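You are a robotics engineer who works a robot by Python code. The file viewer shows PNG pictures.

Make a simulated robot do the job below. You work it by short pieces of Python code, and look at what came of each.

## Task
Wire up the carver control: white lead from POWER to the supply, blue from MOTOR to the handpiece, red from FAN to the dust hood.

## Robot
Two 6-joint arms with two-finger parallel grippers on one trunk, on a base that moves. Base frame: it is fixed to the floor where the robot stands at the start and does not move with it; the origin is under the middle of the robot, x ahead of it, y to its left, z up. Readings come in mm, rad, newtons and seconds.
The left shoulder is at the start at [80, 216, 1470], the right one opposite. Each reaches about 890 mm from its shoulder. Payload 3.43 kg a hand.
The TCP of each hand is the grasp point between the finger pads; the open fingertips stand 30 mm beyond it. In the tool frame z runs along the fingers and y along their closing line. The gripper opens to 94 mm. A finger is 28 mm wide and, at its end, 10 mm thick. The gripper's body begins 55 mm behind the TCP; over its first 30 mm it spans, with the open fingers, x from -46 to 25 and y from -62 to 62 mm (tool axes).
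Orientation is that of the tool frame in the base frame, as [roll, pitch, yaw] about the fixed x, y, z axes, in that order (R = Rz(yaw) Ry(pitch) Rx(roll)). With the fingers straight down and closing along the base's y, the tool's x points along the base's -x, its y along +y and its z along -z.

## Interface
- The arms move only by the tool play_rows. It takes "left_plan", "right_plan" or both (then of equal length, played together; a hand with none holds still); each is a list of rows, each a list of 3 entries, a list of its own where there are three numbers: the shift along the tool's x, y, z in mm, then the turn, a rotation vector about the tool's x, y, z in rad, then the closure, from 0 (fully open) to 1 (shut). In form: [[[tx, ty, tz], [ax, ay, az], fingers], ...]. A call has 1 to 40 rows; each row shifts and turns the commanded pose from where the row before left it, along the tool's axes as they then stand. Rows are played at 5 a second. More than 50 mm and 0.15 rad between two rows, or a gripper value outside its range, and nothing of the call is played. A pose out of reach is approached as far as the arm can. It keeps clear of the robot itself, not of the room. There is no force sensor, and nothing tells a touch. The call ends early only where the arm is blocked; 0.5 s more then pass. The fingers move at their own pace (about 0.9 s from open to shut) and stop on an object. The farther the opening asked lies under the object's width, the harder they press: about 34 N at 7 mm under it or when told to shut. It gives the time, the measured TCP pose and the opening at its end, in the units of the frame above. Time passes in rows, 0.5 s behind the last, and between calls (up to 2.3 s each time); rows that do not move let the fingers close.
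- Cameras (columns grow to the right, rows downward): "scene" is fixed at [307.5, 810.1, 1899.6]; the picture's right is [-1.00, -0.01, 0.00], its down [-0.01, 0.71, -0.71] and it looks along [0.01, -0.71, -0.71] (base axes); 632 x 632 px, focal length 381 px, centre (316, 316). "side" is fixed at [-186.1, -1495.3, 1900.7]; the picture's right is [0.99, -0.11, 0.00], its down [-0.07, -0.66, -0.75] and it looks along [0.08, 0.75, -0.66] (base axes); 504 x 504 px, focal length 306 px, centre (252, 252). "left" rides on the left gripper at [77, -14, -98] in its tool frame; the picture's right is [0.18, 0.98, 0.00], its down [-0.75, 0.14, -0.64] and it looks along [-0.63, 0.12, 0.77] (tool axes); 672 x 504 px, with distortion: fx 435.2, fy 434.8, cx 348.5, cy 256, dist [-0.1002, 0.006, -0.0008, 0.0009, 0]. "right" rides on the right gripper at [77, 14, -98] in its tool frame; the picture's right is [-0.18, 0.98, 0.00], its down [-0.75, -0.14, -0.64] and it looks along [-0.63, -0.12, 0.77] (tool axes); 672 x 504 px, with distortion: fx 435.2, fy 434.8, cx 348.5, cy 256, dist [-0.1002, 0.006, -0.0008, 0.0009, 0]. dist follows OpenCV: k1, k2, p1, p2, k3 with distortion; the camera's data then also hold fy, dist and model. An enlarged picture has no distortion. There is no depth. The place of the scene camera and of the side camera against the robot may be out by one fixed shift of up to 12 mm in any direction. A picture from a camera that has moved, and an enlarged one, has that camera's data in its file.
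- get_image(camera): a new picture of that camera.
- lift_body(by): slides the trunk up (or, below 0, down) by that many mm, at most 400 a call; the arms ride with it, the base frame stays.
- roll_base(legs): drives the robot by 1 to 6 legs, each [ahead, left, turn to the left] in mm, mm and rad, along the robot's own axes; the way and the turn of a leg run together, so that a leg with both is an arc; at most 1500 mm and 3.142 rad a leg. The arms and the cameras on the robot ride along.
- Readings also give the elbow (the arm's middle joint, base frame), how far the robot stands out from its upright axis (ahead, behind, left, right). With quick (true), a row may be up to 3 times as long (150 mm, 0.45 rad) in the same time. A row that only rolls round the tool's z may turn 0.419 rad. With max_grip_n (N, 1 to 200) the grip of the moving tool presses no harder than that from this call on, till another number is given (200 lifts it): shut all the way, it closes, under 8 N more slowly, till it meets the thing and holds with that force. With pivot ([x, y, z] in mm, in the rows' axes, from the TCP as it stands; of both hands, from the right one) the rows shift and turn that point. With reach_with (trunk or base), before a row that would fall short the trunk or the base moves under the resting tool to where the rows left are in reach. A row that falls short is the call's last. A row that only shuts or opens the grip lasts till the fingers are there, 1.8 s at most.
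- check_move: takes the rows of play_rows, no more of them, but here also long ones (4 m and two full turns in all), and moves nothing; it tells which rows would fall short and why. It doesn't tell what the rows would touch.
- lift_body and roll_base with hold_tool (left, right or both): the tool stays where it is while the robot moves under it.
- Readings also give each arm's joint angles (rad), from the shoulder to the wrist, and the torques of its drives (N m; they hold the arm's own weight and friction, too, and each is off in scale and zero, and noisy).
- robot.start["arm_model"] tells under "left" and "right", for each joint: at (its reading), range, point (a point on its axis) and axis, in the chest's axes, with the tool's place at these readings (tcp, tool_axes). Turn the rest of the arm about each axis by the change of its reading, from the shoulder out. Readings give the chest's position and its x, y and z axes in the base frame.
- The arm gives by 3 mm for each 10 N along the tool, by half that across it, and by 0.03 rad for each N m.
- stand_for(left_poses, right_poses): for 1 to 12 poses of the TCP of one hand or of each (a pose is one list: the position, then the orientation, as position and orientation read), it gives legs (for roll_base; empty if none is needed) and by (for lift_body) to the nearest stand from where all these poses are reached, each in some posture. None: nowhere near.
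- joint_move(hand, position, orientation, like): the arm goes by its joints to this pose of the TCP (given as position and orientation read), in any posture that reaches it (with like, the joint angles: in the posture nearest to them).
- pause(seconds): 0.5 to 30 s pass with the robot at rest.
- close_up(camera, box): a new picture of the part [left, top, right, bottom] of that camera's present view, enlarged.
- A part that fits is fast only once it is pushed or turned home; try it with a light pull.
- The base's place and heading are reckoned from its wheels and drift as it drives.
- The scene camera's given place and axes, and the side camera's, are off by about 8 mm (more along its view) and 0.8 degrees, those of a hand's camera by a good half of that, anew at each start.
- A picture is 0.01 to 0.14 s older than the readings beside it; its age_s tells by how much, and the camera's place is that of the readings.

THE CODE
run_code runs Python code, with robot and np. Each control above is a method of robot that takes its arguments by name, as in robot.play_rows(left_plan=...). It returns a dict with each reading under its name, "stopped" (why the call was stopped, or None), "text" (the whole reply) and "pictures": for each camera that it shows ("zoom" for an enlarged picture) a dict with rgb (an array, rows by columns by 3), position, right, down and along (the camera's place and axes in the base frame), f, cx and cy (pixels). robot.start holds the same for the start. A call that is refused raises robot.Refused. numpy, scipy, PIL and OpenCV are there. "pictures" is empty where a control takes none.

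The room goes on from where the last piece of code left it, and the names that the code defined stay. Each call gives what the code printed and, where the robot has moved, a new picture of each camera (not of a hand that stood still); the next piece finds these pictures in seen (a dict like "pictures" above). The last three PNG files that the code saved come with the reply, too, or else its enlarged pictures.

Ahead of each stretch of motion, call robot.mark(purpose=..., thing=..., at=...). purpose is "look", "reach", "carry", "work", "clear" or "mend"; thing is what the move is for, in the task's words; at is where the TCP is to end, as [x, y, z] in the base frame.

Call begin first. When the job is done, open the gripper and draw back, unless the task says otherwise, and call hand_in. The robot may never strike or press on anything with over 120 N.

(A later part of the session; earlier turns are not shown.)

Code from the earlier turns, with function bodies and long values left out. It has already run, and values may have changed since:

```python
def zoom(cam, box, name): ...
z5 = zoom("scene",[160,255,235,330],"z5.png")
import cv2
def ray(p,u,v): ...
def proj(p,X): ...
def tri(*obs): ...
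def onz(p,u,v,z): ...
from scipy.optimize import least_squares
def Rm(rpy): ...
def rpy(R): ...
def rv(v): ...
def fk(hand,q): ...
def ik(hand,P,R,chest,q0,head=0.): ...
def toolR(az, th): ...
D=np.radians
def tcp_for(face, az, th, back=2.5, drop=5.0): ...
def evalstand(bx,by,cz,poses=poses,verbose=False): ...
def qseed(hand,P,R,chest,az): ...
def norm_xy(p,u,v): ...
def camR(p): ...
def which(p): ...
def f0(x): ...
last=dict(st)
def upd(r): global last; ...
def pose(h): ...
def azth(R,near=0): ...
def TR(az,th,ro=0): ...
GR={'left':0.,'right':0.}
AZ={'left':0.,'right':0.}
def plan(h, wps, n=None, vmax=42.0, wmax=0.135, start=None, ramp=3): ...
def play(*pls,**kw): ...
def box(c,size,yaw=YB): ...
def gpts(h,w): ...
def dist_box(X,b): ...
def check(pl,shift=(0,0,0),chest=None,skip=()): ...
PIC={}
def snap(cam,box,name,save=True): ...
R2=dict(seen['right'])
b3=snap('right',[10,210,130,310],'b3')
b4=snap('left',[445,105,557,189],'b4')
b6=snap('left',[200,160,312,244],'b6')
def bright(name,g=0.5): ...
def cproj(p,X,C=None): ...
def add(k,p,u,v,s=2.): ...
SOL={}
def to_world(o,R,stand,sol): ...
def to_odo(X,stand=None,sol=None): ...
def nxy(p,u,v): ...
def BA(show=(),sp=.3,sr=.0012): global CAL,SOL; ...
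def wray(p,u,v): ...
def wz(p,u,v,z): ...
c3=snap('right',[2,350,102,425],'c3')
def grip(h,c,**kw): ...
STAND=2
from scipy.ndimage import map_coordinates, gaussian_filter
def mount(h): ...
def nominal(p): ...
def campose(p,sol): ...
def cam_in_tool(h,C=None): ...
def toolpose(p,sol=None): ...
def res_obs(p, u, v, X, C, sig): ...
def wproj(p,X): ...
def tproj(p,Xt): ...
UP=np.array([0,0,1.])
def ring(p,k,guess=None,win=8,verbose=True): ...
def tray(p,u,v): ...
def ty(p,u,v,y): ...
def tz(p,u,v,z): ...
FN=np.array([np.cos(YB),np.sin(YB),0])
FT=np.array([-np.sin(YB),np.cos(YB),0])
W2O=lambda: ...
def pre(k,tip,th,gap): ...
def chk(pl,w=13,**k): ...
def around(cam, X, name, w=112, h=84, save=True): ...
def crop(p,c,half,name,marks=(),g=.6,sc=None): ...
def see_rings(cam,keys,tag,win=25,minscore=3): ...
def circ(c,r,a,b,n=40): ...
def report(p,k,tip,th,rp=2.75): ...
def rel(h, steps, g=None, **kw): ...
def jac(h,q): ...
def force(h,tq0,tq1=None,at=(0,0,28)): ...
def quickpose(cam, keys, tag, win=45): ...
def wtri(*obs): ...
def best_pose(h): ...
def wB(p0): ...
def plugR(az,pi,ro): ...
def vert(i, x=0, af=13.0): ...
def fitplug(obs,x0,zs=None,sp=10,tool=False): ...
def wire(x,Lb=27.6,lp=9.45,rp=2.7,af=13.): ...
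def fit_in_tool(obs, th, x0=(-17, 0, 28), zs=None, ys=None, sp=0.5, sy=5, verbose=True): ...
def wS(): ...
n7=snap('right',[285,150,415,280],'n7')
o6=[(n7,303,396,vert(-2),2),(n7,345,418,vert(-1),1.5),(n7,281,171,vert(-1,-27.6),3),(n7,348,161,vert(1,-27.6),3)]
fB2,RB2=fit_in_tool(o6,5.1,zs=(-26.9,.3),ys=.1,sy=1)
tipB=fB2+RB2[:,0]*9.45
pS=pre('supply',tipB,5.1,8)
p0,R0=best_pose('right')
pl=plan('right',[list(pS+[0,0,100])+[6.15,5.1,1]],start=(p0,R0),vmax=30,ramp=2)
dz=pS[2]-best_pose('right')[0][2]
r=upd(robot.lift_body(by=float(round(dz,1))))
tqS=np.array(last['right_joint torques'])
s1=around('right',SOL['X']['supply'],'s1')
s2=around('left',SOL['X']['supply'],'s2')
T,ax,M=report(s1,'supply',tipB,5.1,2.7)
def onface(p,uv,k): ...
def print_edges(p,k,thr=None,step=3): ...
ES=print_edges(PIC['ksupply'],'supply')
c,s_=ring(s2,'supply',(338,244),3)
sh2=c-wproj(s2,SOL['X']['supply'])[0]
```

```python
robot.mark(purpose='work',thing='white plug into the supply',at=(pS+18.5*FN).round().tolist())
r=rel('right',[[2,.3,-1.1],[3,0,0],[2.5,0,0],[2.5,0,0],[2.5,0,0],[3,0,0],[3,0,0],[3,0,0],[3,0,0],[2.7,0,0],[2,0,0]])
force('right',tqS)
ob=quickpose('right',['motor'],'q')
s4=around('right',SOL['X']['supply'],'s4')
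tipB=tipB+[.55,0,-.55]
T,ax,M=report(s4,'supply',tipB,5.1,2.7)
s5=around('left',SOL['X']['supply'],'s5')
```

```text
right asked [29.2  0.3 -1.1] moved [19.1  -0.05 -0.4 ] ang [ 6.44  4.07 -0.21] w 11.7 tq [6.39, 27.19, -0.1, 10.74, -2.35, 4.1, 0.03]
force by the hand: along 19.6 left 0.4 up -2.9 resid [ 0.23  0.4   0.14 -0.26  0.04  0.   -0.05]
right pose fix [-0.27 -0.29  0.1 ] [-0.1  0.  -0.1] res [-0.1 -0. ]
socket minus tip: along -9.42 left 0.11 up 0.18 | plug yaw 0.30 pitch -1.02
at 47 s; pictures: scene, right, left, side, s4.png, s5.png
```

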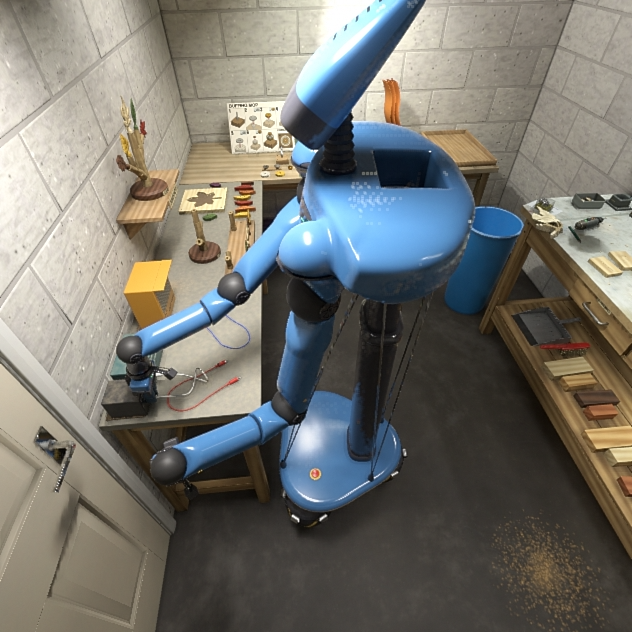

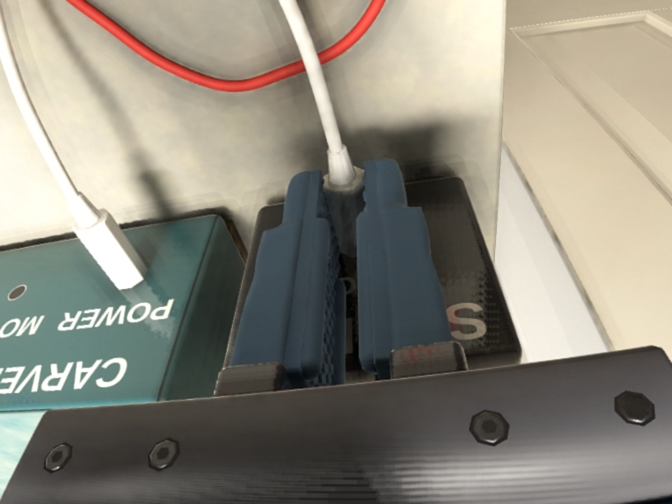

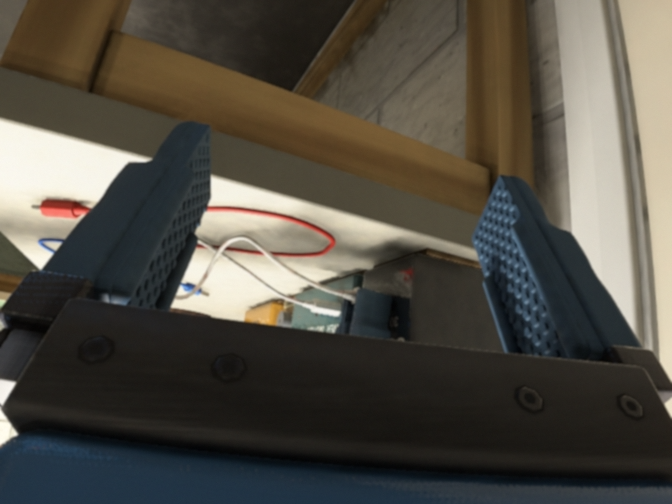

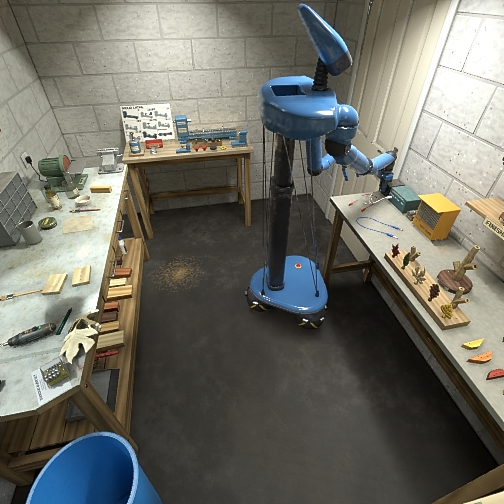

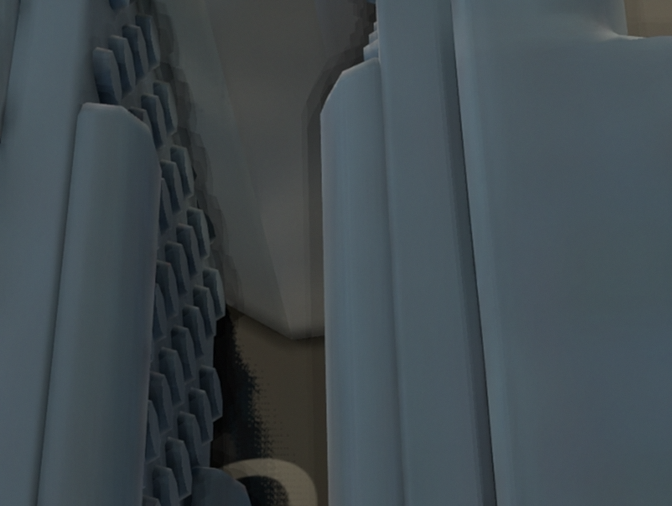

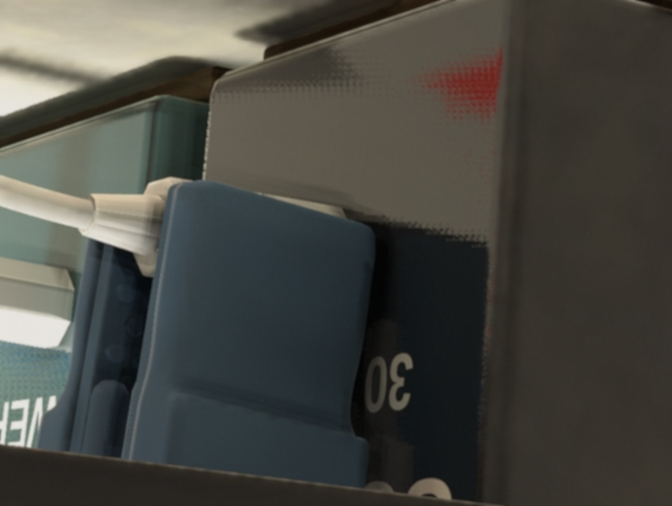

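```python
robot.mark(purpose='work',thing='light pull on the white plug in the supply',at=(pS+18*FN).round().tolist())
r=rel('right',[[-3,0,0],[-4,0,0],[-3.5,0,0],[-2.3,0,0]])
force('right',tqS)
ob=quickpose('right',['motor'],'q')
s4=around('right',SOL['X']['supply'],'s4',save=False)
T,ax,M=report(s4,'supply',tipB,5.1,2.7)
m5=snap('side',[355,205,415,265],'m5')
m6=snap('scene',[160,340,245,425],'m6')
for k in ('blue1tip','blue1rear','blue2tip','blue2rear'): print(k,to_odo(SOL['X'][k]),wproj(m5,SOL['X'][k]))
for uv in ((44,411),(662,348)): print([tz(R2,*uv,z).round(1) for z in (-55,-60)])
```

```text
right asked [-12.8   0.    0. ] moved [-0.52 -0.15 -0.4 ] ang [6.47 5.16 0.21] w 11.7 tq [0.81, 19.88, -0.26, 6.08, -0.45, 0.03, 0.14]
force by the hand: along 0.2 left -1.6 up -1.6 resid [-0.14  0.7  -0.02 -0.48 -0.02  0.    0.06]
right pose fix [-0.4  -0.63  0.4 ] [-0.2 -0.  -0.2] res [-0.1  0. ]
socket minus tip: along -9.31 left 0.06 up -0.25 | plug yaw 0.33 pitch 0.12
blue1tip [ 801.45 -203.48  856.21] [[404.8 213.1]]
blue1rear [ 752.28 -157.56  856.44] [[304.43 176.67]]
blue2tip [ 739.96 -268.54  856.32] [[361.28 278.71]]
blue2rear [ 691.15 -223.19  856.55] [[259.45 240.43]]
[array([ 23.1, -48.1, -55. ]), array([ 30.5, -39.4, -60. ])]
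[array([ 22.5,  47.8, -55. ]), array([ 29.9,  43.1, -60. ])]
at 48 s; pictures: scene, left, side, m5.png, m6.png
```

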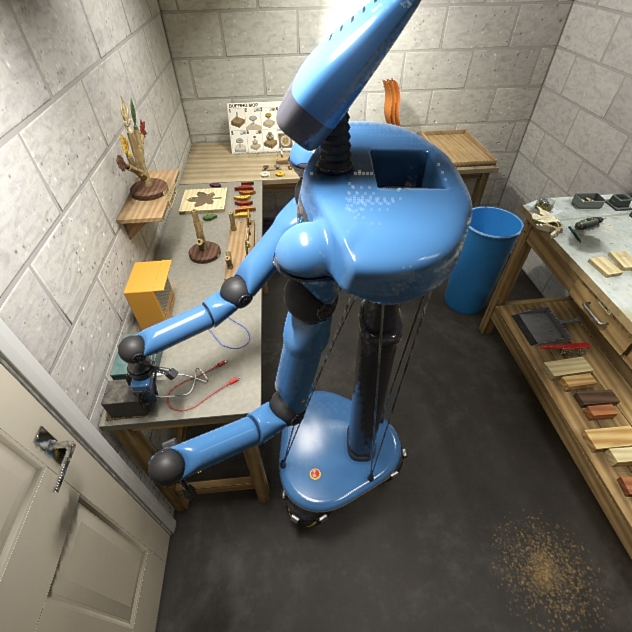

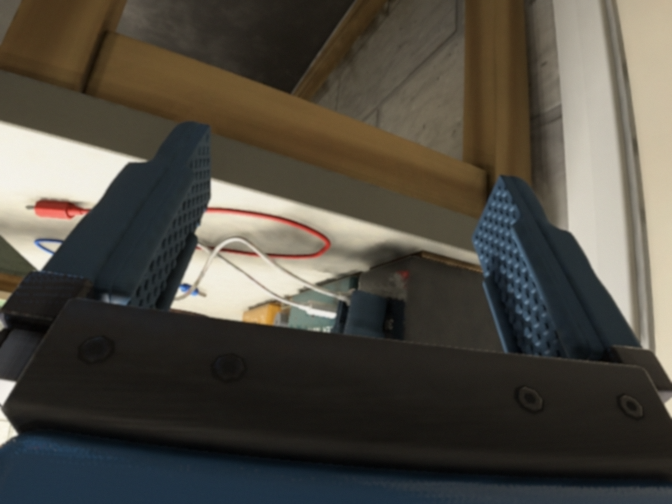

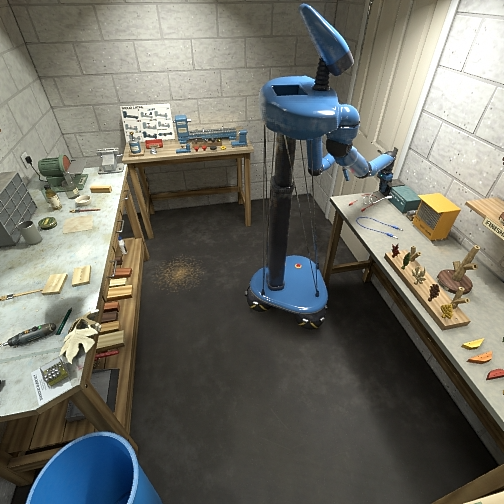

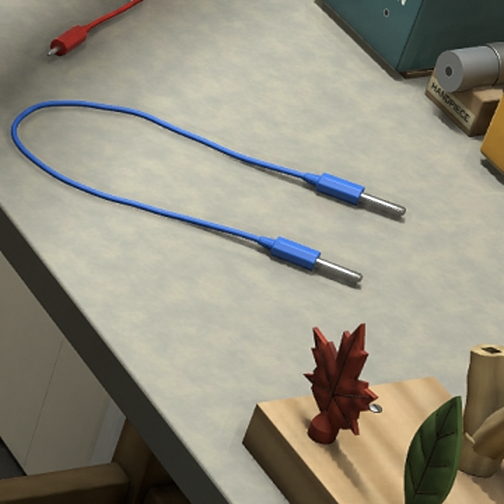

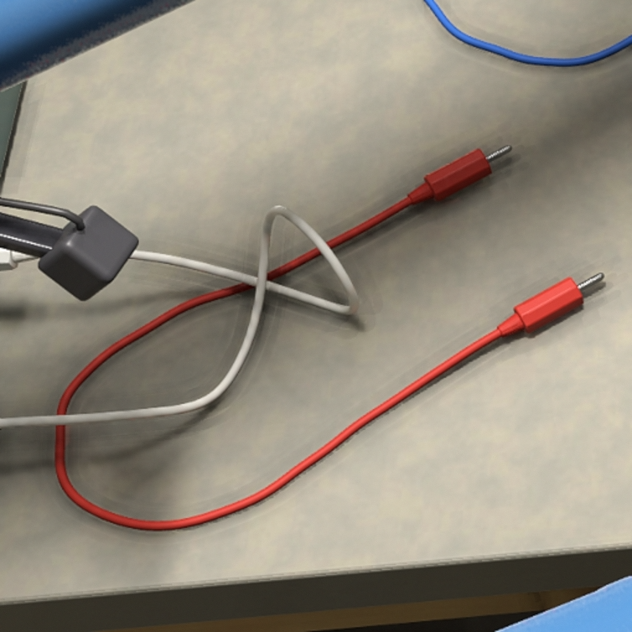

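```python
r=rel('right',[[-1.2,0,0],[-1,0,0]])
force('right',tqS)
ob=quickpose('right',['motor'],'q')
s4=around('right',SOL['X']['supply'],'s4',save=False)
T,ax,M=report(s4,'supply',tipB,5.1,2.7)
# blue plug 1 from the earlier close views
def fitplug2(obs,x0,free):
    def f(x):
        R=plugR(*x[3:6]);d=dict(zip(free,x[6:]));r=[((wproj(p,x[:3]+R@np.array(m(d),float))[0]-[u,v])/s) for p,u,v,m,s in obs]
        r.append([x[4]/.5,x[5]/15]);return np.concatenate(r)
    s=least_squares(f,np.r_[x0,list(free.values())]);sd=np.sqrt(np.diag(np.linalg.inv(s.jac.T@s.jac)))
    print('face(odo)',to_odo(s.x[:3]),'az,pitch,roll',s.x[3:6],dict(zip(free,s.x[6:].round(2))),'sd',sd,'res',s.fun.round(1));return s.x
V_=lambda i,rear=False:(lambda d:vert(i,-d['Lb'] if rear else 0,d['af']))
ob1=[(b3,269,101,lambda d:(d['lp'],0,0),2),(c3,225,176,lambda d:(d['lp'],0,0),2),
(b3,234,264,V_(2),2),(b3,253,290,V_(1),2),(b3,297,299,V_(-1),2),(b3,340,285,V_(-2),2),(b3,362,258,V_(-3),2),
(c3,181,339,V_(2),2),(c3,205,379,V_(1),2),(c3,267,386,V_(-1),2),(c3,331,353,V_(-2),2),(c3,358,306,V_(-3),2),
(b3,275,418,V_(1,1),3),(b3,318,426,V_(-1,1),3),(b3,360,413,V_(-2,1),3),(b6,241,23,lambda d:(-d['Lr'],0,0),3),(z5,376,593,lambda d:(-d['Lr'],0,0),2)]
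xb1=fitplug2(ob1,np.r_[775,-185,856.5,-43,0,0],dict(lp=30,Lb=27,af=13,Lr=38))
```

```text
right asked [-2.2  0.   0. ] moved [ 0.5  -0.96 -0.1 ] ang [6.36 5.67 0.2 ] w 11.7 tq [-1.68, 16.77, 0.03, 5.22, 0.4, -1.7, 0.15]
force by the hand: along -8.3 left -2.3 up 0.4 resid [-0.29  0.02  0.27 -0.04 -0.05  0.    0.07]
right pose fix [-0.43 -0.57  0.29] [-0.2  0.  -0.2] res [-0.1 -0. ]
socket minus tip: along -9.66 left 0.45 up -0.06 | plug yaw 0.26 pitch 0.58
face(odo) [ 779.83 -183.35  856.3 ] az,pitch,roll [-43.07  -0.15   0.48] {'lp': np.float64(29.57), 'Lb': np.float64(27.06), 'af': np.float64(12.78), 'Lr': np.float64(37.73)} sd [0.2  0.35 0.2  0.32 0.36 0.7  0.39 0.48 0.13 0.79] res [ 0.2 -0.2  0.2  0.1 -0.6 -0.1 -1.   0.4 -0.3  0.3  0.6  0.1 -1.4 -0.5  0.8 -1.1  0.3  0.3  0.5  0.5 -0.1  1.1 -0.4 -0.8  0.4  0.2  0.2  0.1  0.2
 -0.5 -0.4 -0.2 -0.6 -0.3 -0.3  0. ]
at 48 s; pictures: scene, side, 137_zoom.png, 138_zoom.png
```

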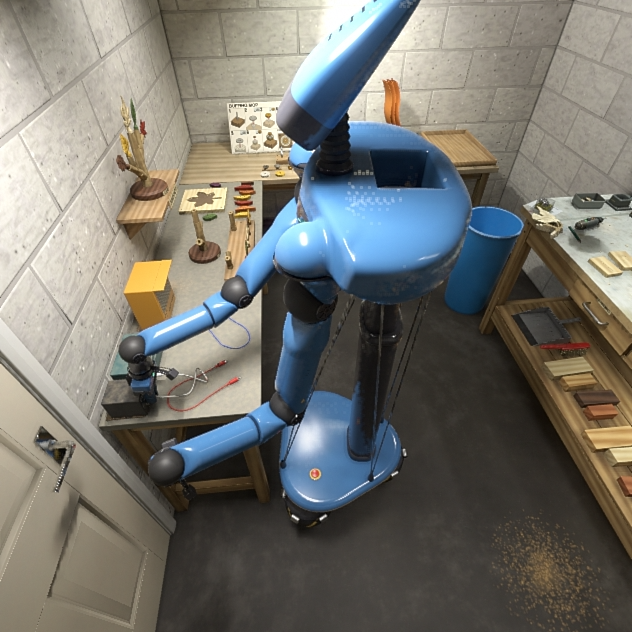

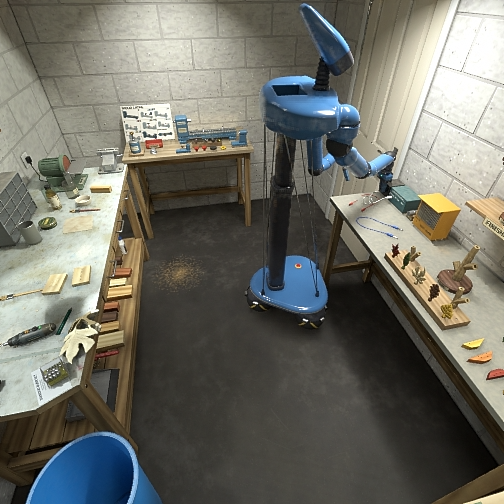

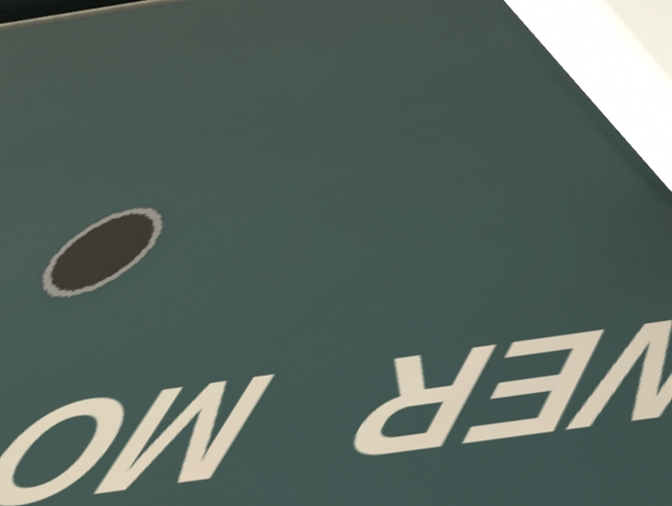

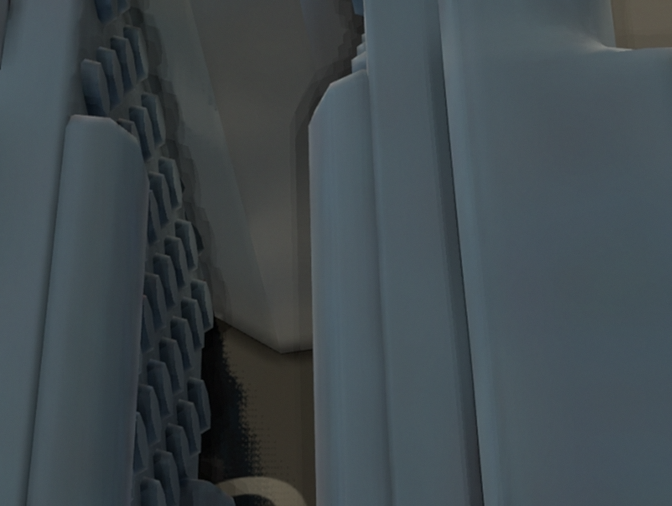

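```python
def gpts(h,w):
    G=[]
    for s in (-1,1):
        for x in (-14,14):
            for z,t in ((30,10),(5,17),(-20,18),(-45,20)):
                G+=[(x,s*w/2,z,0),(x,s*(w/2+t),z,0)]
        for x in (-46,-24,0,25):
            for z in (-55,-80,-105): G.append((x,s*(62 if x==0 and z==-55 and w>70 else 49 if x>-30 else 36),z,0));G.append((x,0,z,0))
    G+=[(0,0,-120,37),(0,0,-140,34),(0,0,-170,28),(0,0,-205,42),(86,14 if h=='right' else -14,-108,22)]
    return np.array(G,float)
def odo_pose(p):
    tp,tR=toolpose(p);return to_odo(tp),rv([0,0,-SOL['stand'][STAND][3]])@tR
def release_plan(h,cmd,ease,wps,gopen=.64,**k):
    # ease the pull, open, then follow the path; cmd is the present commanded pose
    p,R=cmd;GR[h]=gopen;pl=plan(h,wps,start=(p+ease*FN,R),**k);GR[h]=1.
    pl['rows']=[[(R.T@(ease*FN)).round(3).tolist(),[0,0,0],gopen],[[0,0,0],[0,0,0],gopen],[[0,0,0],[0,0,0],gopen]]+pl['rows'];return pl
pc,Rc=odo_pose(s1);pc=pc+14.2*FN+.3*FT-1.1*UP
thb=8
pb1,_=tcp_for(to_odo(xb1[:3]),D(xb1[3]),D(thb),back=2.8,drop=4.4);print(pc,pb1)
pl=release_plan('right',(pc,Rc),3,[list(pc+[-2,0,24])+[6,5.1,.64],[795,110,975,0,6,.64],[765,-90,955,-30,8,.64],list(pb1+[-3,4,28])+[xb1[3],thb,.64],list(pb1)+[xb1[3],thb,.64]],vmax=40);chk(pl)
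```

```text
[824.75 178.69 916.62] [ 764.61 -169.12  883.55]
right 17 rows; joint margin [0.01 8.  ] ik err 0.0 q end [-0.12  0.18  0.    1.71 -0.11 -1.8   0.84] {'roof': (38.3, 10), 'ctl': (27.8, 2), 'sup': (3.3, 0), 'table': (1.9, 13)}
at 48 s; pictures: none, as the robot has not moved
```

```python
pl=release_plan('right',(pc,Rc),3,[list(pc+[-2,0,24])+[6,5.1,.64],[800,110,968,0,11,.64],[770,-90,945,-30,13,.64],list(pb1+[-3,4,26])+[xb1[3],thb,.64],list(pb1)+[xb1[3],thb,.64]],vmax=38);chk(pl)
robot.mark(purpose='reach',thing='blue lead, first plug',at=pb1.round().tolist())
r=play(pl)
u1=around('right',xb1[:3]+[-3,3,0],'u1',w=170,h=160)
u2=around('left',SOL['X']['supply'],'u2')
```

```text
right 18 rows; joint margin [ 0.09 11.  ] ik err 0.0 q end [-0.12  0.18  0.    1.71 -0.11 -1.8   0.84] {'roof': (39.4, 11), 'ctl': (25.7, 2), 'sup': (3.2, 0), 'table': (1.9, 14)}
right t 52.3 at [ 765.9 -168.7  883.6] [-42.8    7.68  -0.2 ] err [1.29 0.42 0.05] w 33.7 q [-0.115, 0.19, 0.0, 1.703, -0.106, -1.805, 0.833] chest [251.5, 17.2, 1369.4]
at 52 s; pictures: scene, right, side, u1.png, u2.png
```

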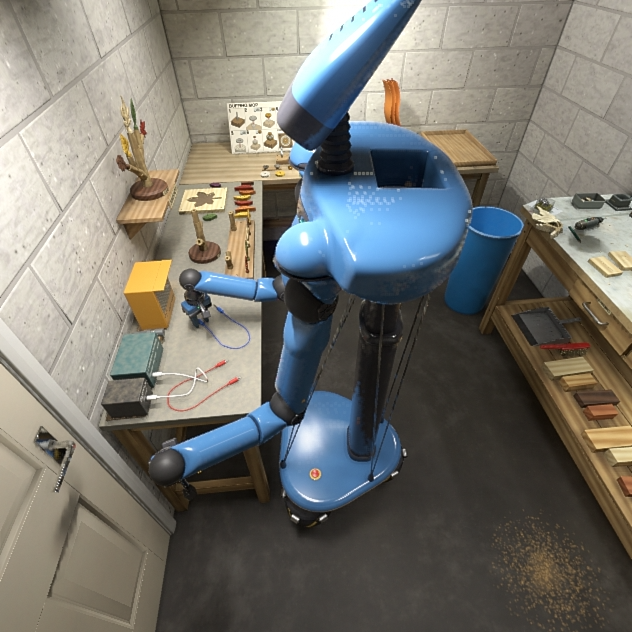

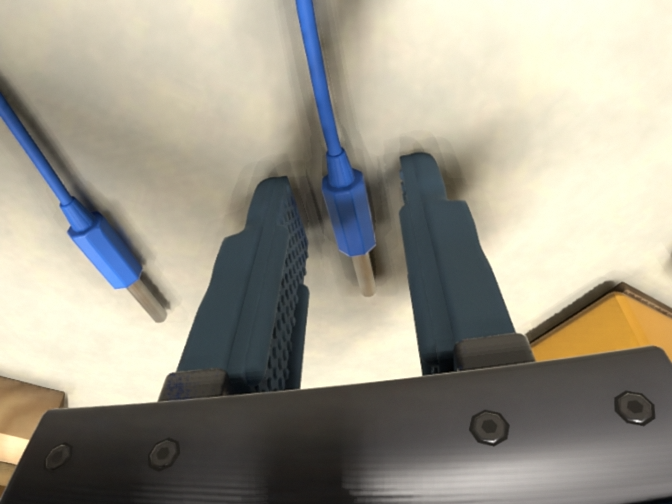

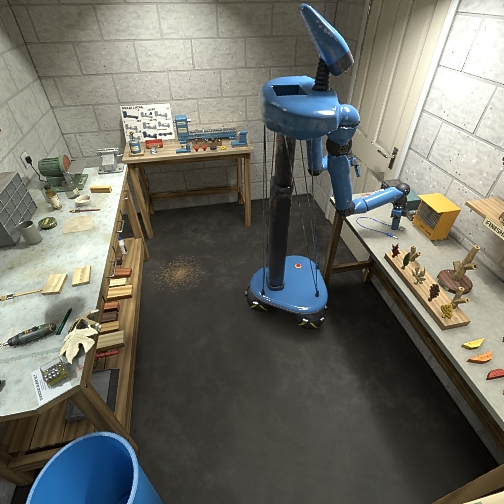

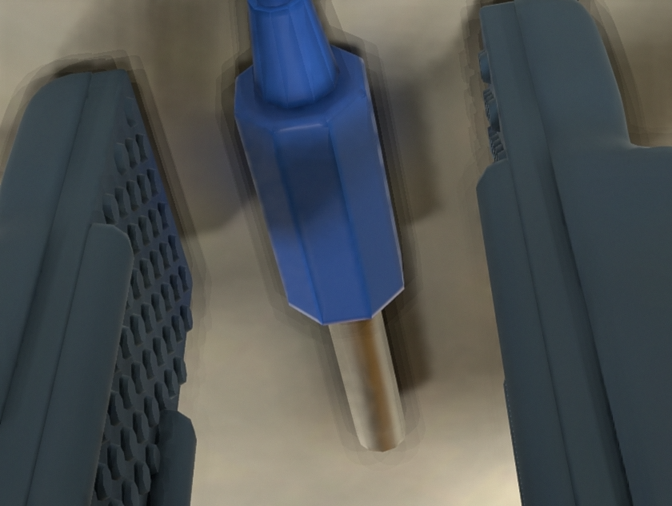

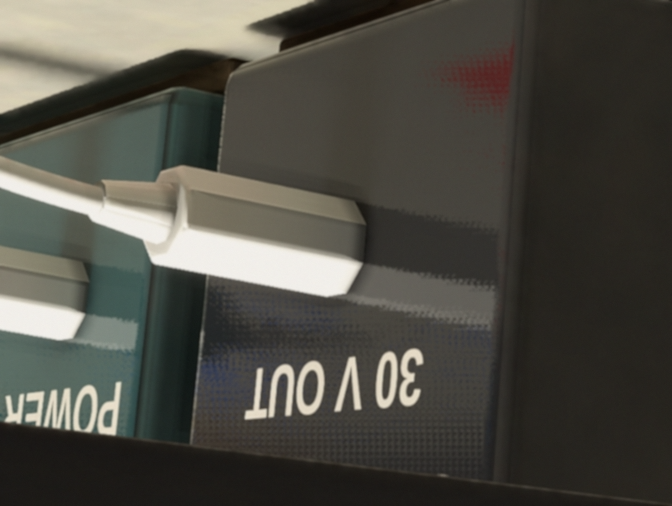

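```python
u3=snap('right',[55,185,200,330],'u3')
p0,R0=best_pose('right');a0,t0,r0=azth(R0,-43);print(p0,a0,t0,r0)
ou=[(u1,288,303,vert(-2),1.5),(u1,322,324,vert(-1),1.5),(u1,370,318,vert(1),1.5),(u1,404,288,vert(2),1.5),(u1,235,115,vert(-2,-27.6),3),(u1,273,132,vert(-1,-27.6),3),(u1,330,124,vert(1,-27.6),3),(u1,370,94,vert(2,-27.6),3)]
fit_in_tool(ou,t0)
fb,Rb=fit_in_tool(ou,t0,zs=(856.2-p0[2],.5))
print('face ahead of finger corner',(fb-[-14,0,30])@Rb[:,0],'corner above table',(p0+R0@[14,0,30])[2]-849.7)
def pinwire(f,R,lp,rp): return f+np.r_[circ(np.array([lp-1.5,0,0]),rp,[0,1,0],[0,0,1],30),circ(np.array([lp,0,0]),rp-1.2,[0,1,0],[0,0,1],16),circ(np.array([lp/2,0,0]),rp,[0,1,0],[0,0,1],30)]@R.T
crop(u1,(360,380),90,'o1',[(tproj(u1,pinwire(fb,Rb,30,3.175)),(255,0,0))],g=1)
```

```text
[ 765.66 -169.01  883.33] -42.73818624544081 7.723302358535674 -0.1442673398620713
face in tool [-17.72  -1.08  31.59] yaw,pitch,roll [-0.96 -0.22  0.6 ] sd [0.75 0.17 0.96 0.34 0.44 1.04] up -28.92 res [ 0.2  0.1  0.1  0.   0.4 -0.1 -0.6  0.4  0.4 -0.8  0.3  0.1 -0.1  0.1 -0.8 -0.2 -0.2 -0.4  0.1]
face in tool [-16.56  -0.89  30.09] yaw,pitch,roll [-1.02 -0.59  0.63] sd [0.4  0.14 0.48 0.34 0.39 1.02] up -27.6 res [-0.2  0.3 -0.   0.4  0.6  0.4 -0.1  0.5 -0.1 -1.3  0.1 -0.2 -0.1 -0.2 -0.5 -0.7 -0.9 -0.2 -1.2  0.1]
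face ahead of finger corner 2.5654308365516028 corner above table 2.0170033732377988
o1 origin 270 290 scale 4
at 52 s; pictures: u3.png, o1.png
```

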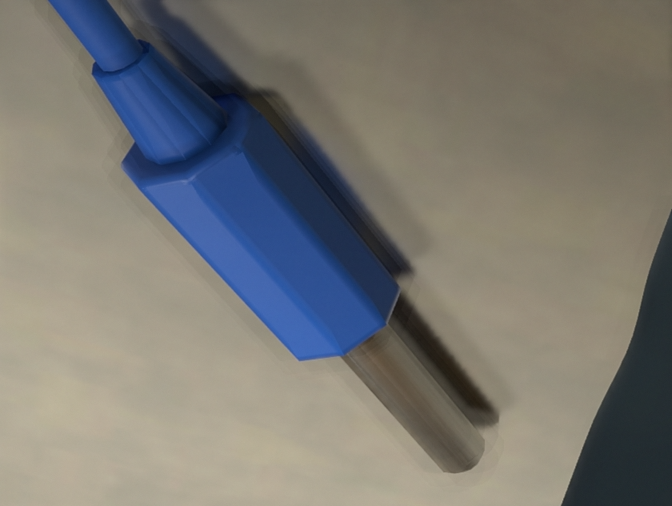

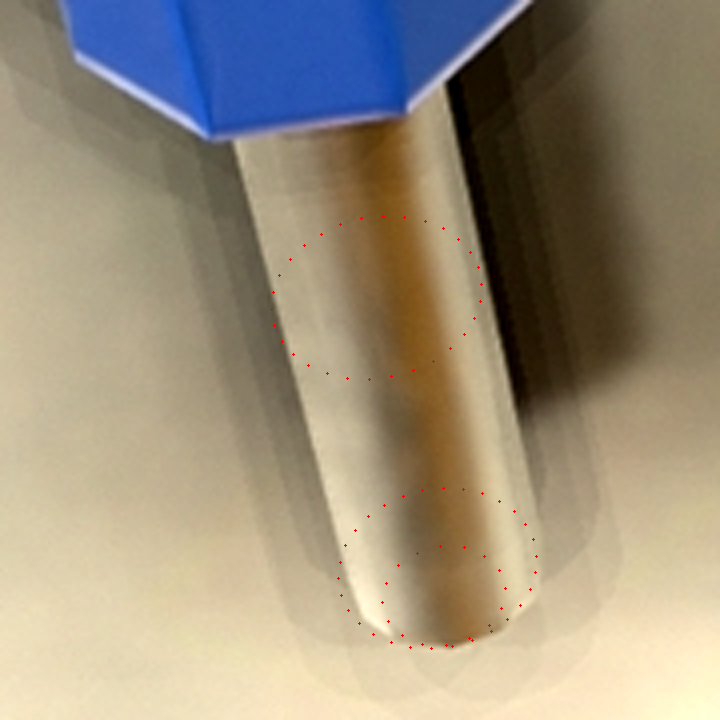

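```python
r=grip('right',1.)
u4=snap('right',[285,165,415,310],'u4')
tipb=np.array([-16.3,0,29.75])+30*np.array([-np.cos(D(t0)),0,np.sin(D(t0))]);thb=t0
pM=pre('motor',tipb,thb,6);print(tipb,pM)
pl=plan('right',[list(p0+[-2,6,22])+[-41,thb,1],[765,-50,935,-10,thb+1,1],list(pM-22*FN+[0,-3,3])+[6.15,thb,1],list(pM)+[6.15,thb,1]],start=(p0,R0),vmax=28);chk(pl)
def tipclear(pl,tip): print('tip to panel plane, min',min(round(float((to_odo(SOL['X']['motor'])-(p+R@tip))@FN),1) for p,R,g in pl['poses']))
tipclear(pl,tipb)
if 8<r['right_gripper_width']<15:
    robot.mark(purpose='carry',thing='blue lead to MOTOR',at=pM.round().tolist())
    r=play(pl)
    u5=around('right',SOL['X']['motor']-15*FN,'u5',w=130,h=130)
    u6=around('scene',SOL['X']['motor']-10*FN,'u6',w=50)
```

```text
right width 11.4 [765.9, -170.2, 884.4]
[-46.03   0.    33.78] [806.74  33.42 917.39]
right 12 rows; joint margin [0.09 4.  ] ik err 0.0 q end [-0.47  0.45  0.    1.43 -0.05 -1.75  0.35] {'roof': (38.8, 2), 'ctl': (37.1, 11), 'table': (6.2, 0)}
tip to panel plane, min 6.0
right t 55.9 at [807.5  32.5 916.9] [5.83 7.79 0.09] err [ 0.76 -0.92 -0.49] w 11.4 q [-0.468, 0.445, 0.0, 1.435, -0.049, -1.752, 0.354] chest [251.4, 17.3, 1369.4]
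at 56 s; pictures: scene, right, side, u4.png, u5.png, u6.png
```

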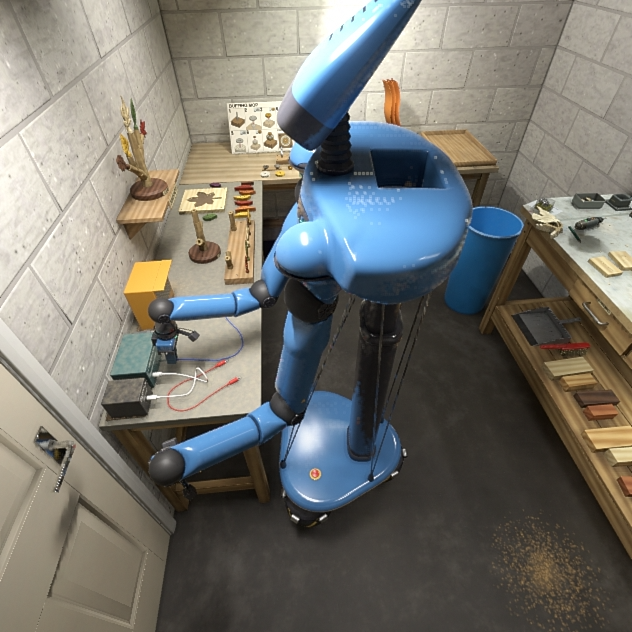

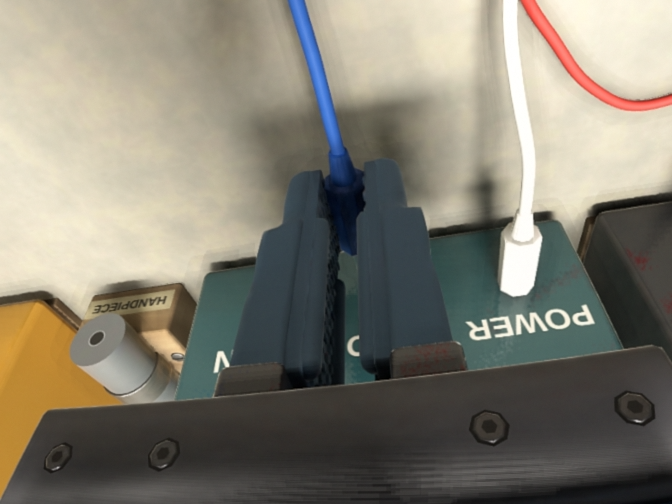

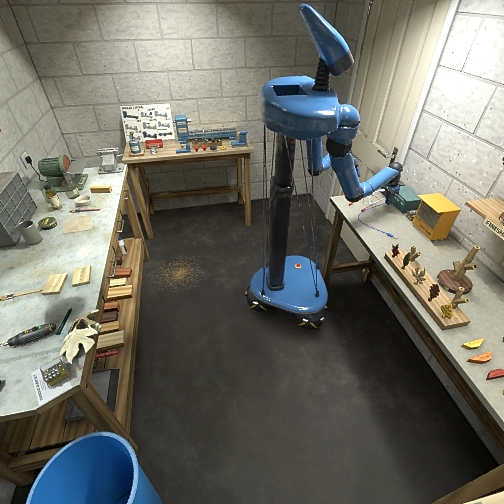

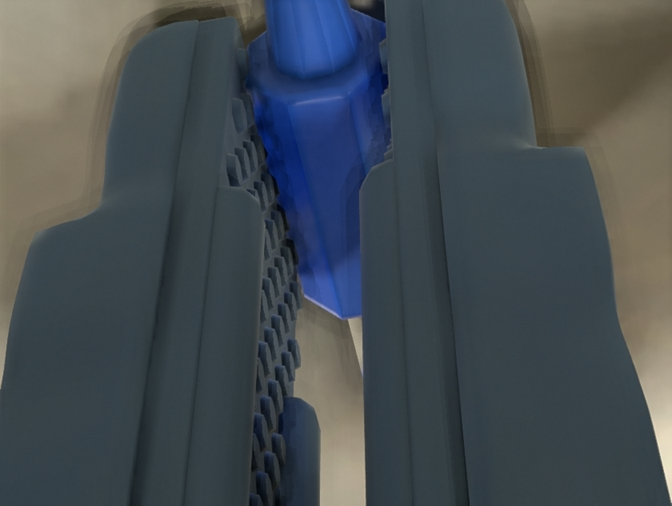

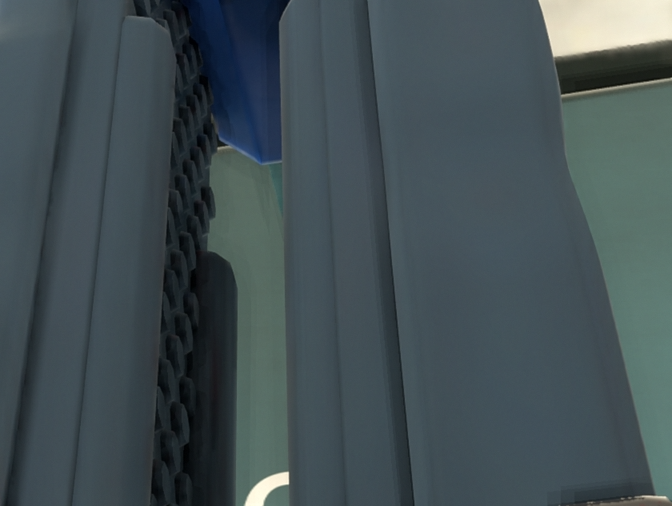

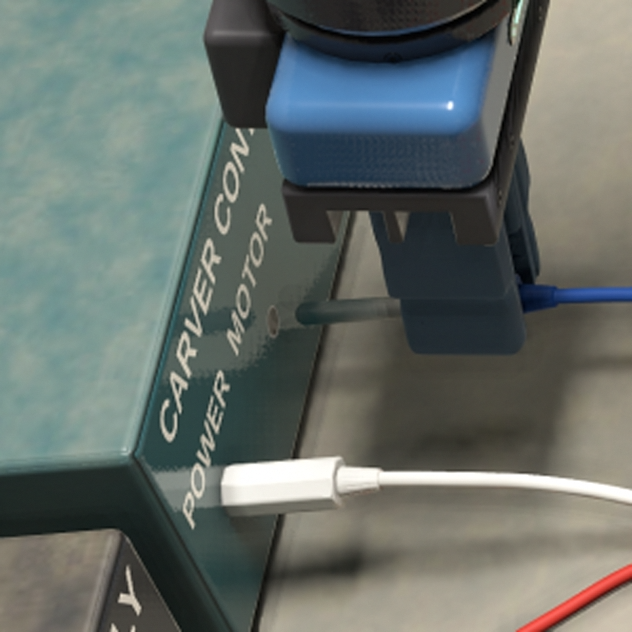

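```python
tqM=np.array(last['right_joint torques'])
u7=snap('right',[460,270,605,360],'u7')
u8=around('left',SOL['X']['motor']-10*FN,'u8')
u9=around('side',SOL['X']['motor']-10*FN,'u9',w=36)
```

```text
at 56 s; pictures: u7.png, u8.png, u9.png
```

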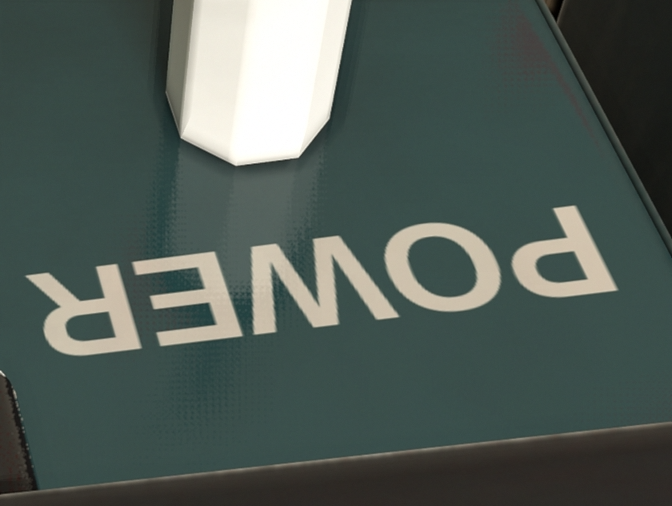

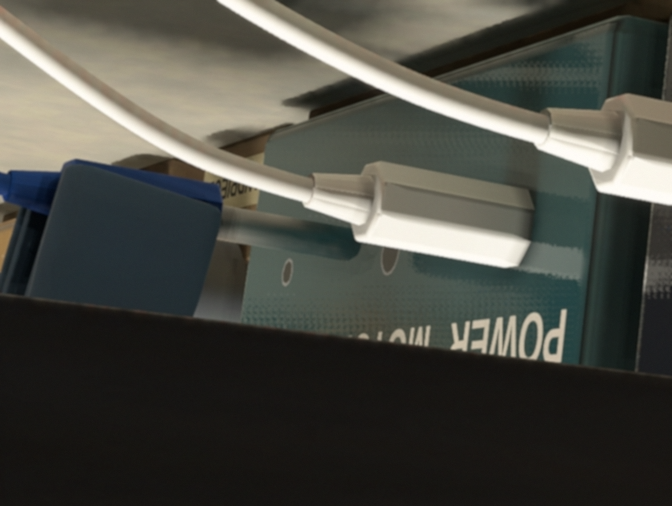

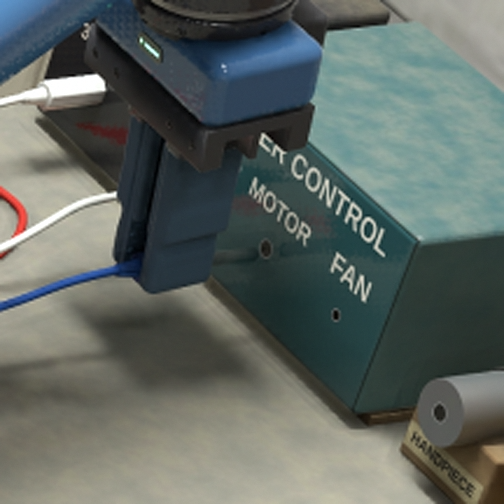

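```python
from scipy.ndimage import distance_transform_edt
def sdf(p,thr=None):
    g=gaussian_filter(p['rgb'][...,0].astype(float),.8);thr=thr or (np.median(g)+np.percentile(g,97.5))/2
    m=g>thr;return np.where(m,-(distance_transform_edt(m)-.5),distance_transform_edt(~m)-.5)
def edges_of(p,k,region,thr,step=4):
    from skimage import measure
def edge3d(p,k,thr,keep,step=4):
    g=gaussian_filter(p['rgb'][...,0].astype(float),.8)
    cs,_=cv2.findContours((g>thr).astype(np.uint8),cv2.RETR_LIST,cv2.CHAIN_APPROX_NONE)
    uv=np.concatenate([c[::step,0] for c in cs if len(c)>30])+.5
    uv=uv[(uv.min(1)>3)&(uv[:,0]<g.shape[1]-3)&(uv[:,1]<g.shape[0]-3)]
    X=onface(p,uv,k);d=X-SOL['X'][k];return X[keep(d@FT,d[:,2])]
EP=edge3d(b4,'power',130,lambda a,z:(z>7)&(z<22)&(a>-27)&(a<28));print(len(EP))
def quickpose(cam,keys,tag,prints=(),win=45):
    obs=[];key=(cam,last['clock']);SOL['pose'].pop(key,None)
    for k in keys:
        p=around(cam,SOL['X'][k],tag+k,save=False);c,s_=ring(p,k,None,win if cam=='right' else 20,verbose=False)
        if s_>2.8: obs.append((k,p,c))
        else: print('no ring',k,s_)
    def f(x,pr=()):
        SOL['pose'][key]=x;r=[(wproj(p,SOL['X'][k])[0]-c)/1. for k,p,c in obs]+[x/np.r_[[.6]*3,[.001]*3]]
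        for p,E,S_ in pr:
            uv=wproj(p,E);r.append(map_coordinates(S_,[uv[:,1]-.5,uv[:,0]-.5],order=1,mode='nearest')/np.sqrt(len(E)/3))
        return np.concatenate(r)
    xs=np.r_[[1]*3,[.002]*3];s=least_squares(f,np.zeros(6),x_scale=xs)
    if prints:
        pr=[(p,E,sdf(p,t)) for p,E,t in prints];s=least_squares(f,s.x,x_scale=xs,diff_step=None,args=(pr,))
        print('print rms px',np.sqrt((s.fun[2*len(obs)+6:]**2).sum()/3/len(prints)).round(2))
    f(s.x);print(cam,'pose fix',s.x[:3],(s.x[3:]*1e3).round(1),'res',s.fun[:2*len(obs)].round(1))
    return obs
quickpose('right',['hand'],'q',[(u7,EP,130)])
ou2=[(u1,288,303,vert(-2,0,12.6),1.5),(u1,322,324,vert(-1,0,12.6),1.5),(u1,370,318,vert(1,0,12.6),1.5),(u1,404,288,vert(2,0,12.6),1.5),(u1,235,115,vert(-2,-26.8,12.6),3),(u1,273,132,vert(-1,-26.8,12.6),3),(u1,330,124,vert(1,-26.8,12.6),3),(u1,370,94,vert(2,-26.8,12.6),3)]
fit_in_tool(ou2,t0,zs=(-27.3,.5))
fb,Rb=fit_in_tool([(u4,305,296,vert(-2,0,12.6),1.5),(u4,344,318,vert(-1,0,12.6),1.5),(u4,289,105,vert(-1,-26.8,12.6),3),(u4,349,96,vert(1,-26.8,12.6),3)],t0,zs=(-27.3,.3),ys=.1,sy=.7)
print(tz(u4,344,318,23.5),tz(u5,263,162,23.5))
tipb=fb*[1,0,1]+30*np.array([-np.cos(D(t0)),0,np.sin(D(t0))]);print(tipb)
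T,ax,M=report(u5,'motor',tipb,thb,3.15);M=np.r_[M,circ(T-20*ax,3.15,FT,UP,30)]
c,s_=ring(u8,'fan',(288,271),3);sh=c-wproj(u8,SOL['X']['fan'])[0]
RG=circ(SOL['X']['motor'],4.05,FT,UP)
crop(u8,(330,245),90,'o1',[(wproj(u8,RG)+sh,(255,0,0)),(wproj(u8,M)+sh,(0,255,0))])
crop(u6,(320,315),70,'o2',[(wproj(u6,RG),(255,0,0)),(wproj(u6,M),(0,255,0))])
```

```text
341
print rms px 0.58
right pose fix [-0.36 -0.43 -0.06] [ 0.1  0.1 -0.3] res [-0.1 -0.1]
face in tool [-15.99  -0.8   29.3 ] yaw,pitch,roll [-0.91  0.1   0.57] sd [0.39 0.14 0.48 0.35 0.39 1.06] up -26.88 res [ 0.7  0.   0.3 -0.4  0.1 -0.4 -1.1  0.3  0.8 -0.4  0.5  0.3 -0.2  0.3 -1.   0.3  0.8 -0.2  0.2  0.1]
face in tool [-16.18  -0.11  29.63] yaw,pitch,roll [-0.33  0.23 -0.74] sd [0.31 0.11 0.32 0.35 0.42 1.3 ] up -27.18 res [ 0.6 -0.1 -0.2 -0.5  0.   0.6  0.1  0.2  0.4 -0.3 -0.5  0.5 -0.1]
[-17.22  -2.65  23.5 ] [-17.07  -2.64  23.5 ]
[-45.91   0.    33.66]
socket minus tip: along 5.76 left 1.95 up 0.39 | plug yaw -0.34 pitch 0.05
fan [287.67 272.37   2.65] score 2.9 pred [284.74 274.78]
o1 origin 240 155 scale 4
o2 origin 250 245 scale 5
at 56 s; pictures: o1.png, o2.png
```

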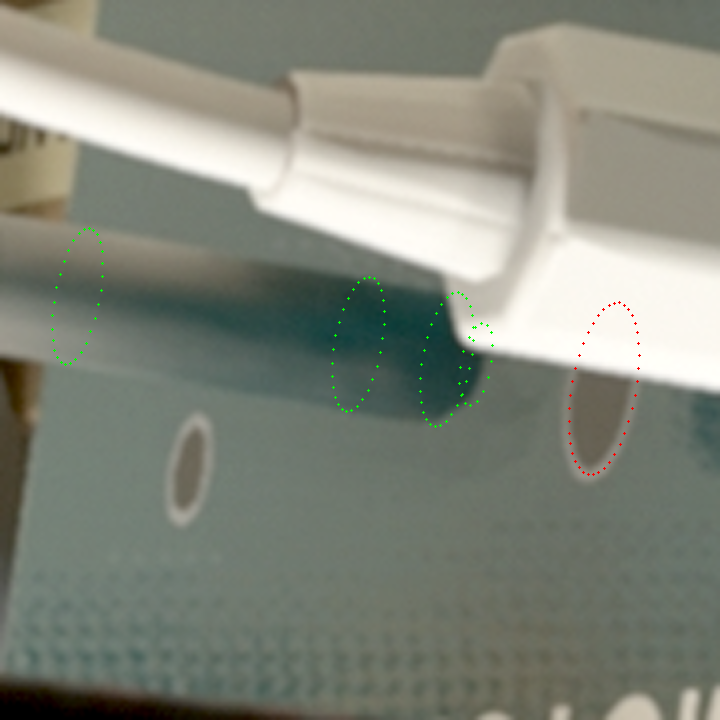

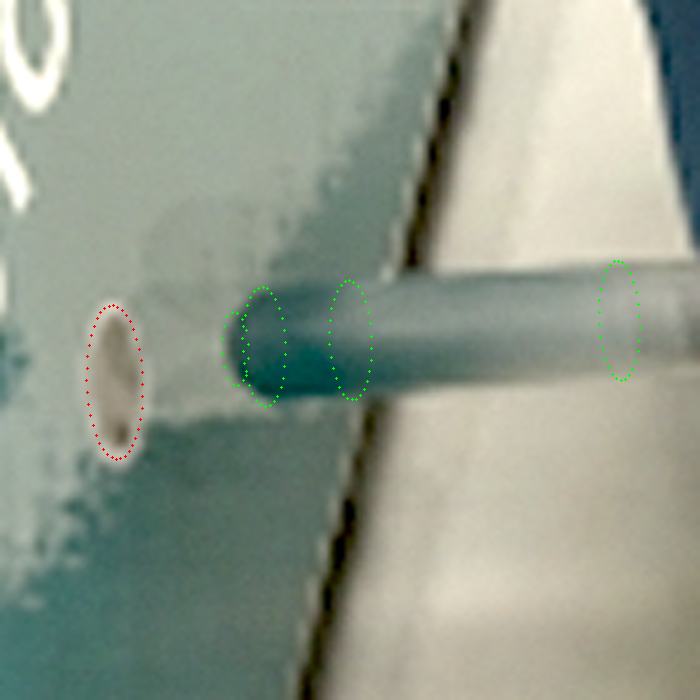

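```python
def rel(h,steps,g=None,turn=None,**kw):
    p0,R=pose(h);g=GR[h] if g is None else g;rows=[]
    for i,s in enumerate(steps):
        w=R.T@np.array(turn) if (turn is not None and i==0) else np.zeros(3)
        rows.append([(R.T@(s[0]*FN+s[1]*FT+s[2]*UP)).round(3).tolist(),w.round(5).tolist(),g]);R=R@rv(w)
    r=upd(robot.play_rows(**{h+'_plan':rows},**kw));GR[h]=g;d=pose(h)[0]-p0;r['moved']=np.array([d@FN,d@FT,d[2]])
    print(h,'asked',np.sum(steps,0),'moved',r['moved'],'ang',np.round(azth(pose(h)[1],AZ[h]),2),'w',r[h+'_gripper_width'],'tq',r[h+'_joint torques']);return r
robot.mark(purpose='work',thing='blue plug into MOTOR',at=(pM+36*FN).round().tolist())
r=rel('right',[[1.5,1.65,.5],[2.5,0,0],[2.5,0,0],[3,0,0],[4,0,0],[4.5,0,0]],turn=D(.34)*UP)
F=force('right',tqM)
if r['moved'][0]>13 and F@FN<10:
    r=rel('right',[[4,0,0],[5,0,0],[5,0,0],[4.5,0,0],[4,0,0],[3.5,0,0],[2.4,0,0]])
    F=force('right',tqM)
quickpose('right',['hand','fan'],'q')
u10=around('right',SOL['X']['motor'],'u10')
T,ax,M=report(u10,'motor',tipb,thb,3.15)
u11=around('left',SOL['X']['motor'],'u11')
```

```text
right asked [18.    1.65  0.5 ] moved [18.15  1.36  0.8 ] ang [6.05 7.62 0.03] w 11.4 tq [-0.64, 17.89, -0.26, 8.0, -0.05, 1.02, -0.01]
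force by the hand: along 3.0 left 1.7 up 0.4 resid [-0.04 -0.04 -0.15  0.02 -0.01  0.   -0.1 ]
right asked [28.4  0.   0. ] moved [16.9  -1.82 -0.5 ] ang [ 6.16  7.05 -0.49] w 11.4 tq [2.43, 26.84, -0.1, 10.2, -0.79, 5.01, -0.08]
force by the hand: along 20.9 left 3.6 up -1.2 resid [ 0.9   1.39  0.01 -0.73  0.14 -0.03 -0.17]
right pose fix [-0.19  0.91  0.32] [ 0.3  0.  -0.7] res [-0.4 -0.7  0.5  0.6]
socket minus tip: along -30.00 left -0.14 up 0.22 | plug yaw -0.10 pitch -0.65
at 59 s; pictures: scene, right, left, side, u10.png, u11.png
```

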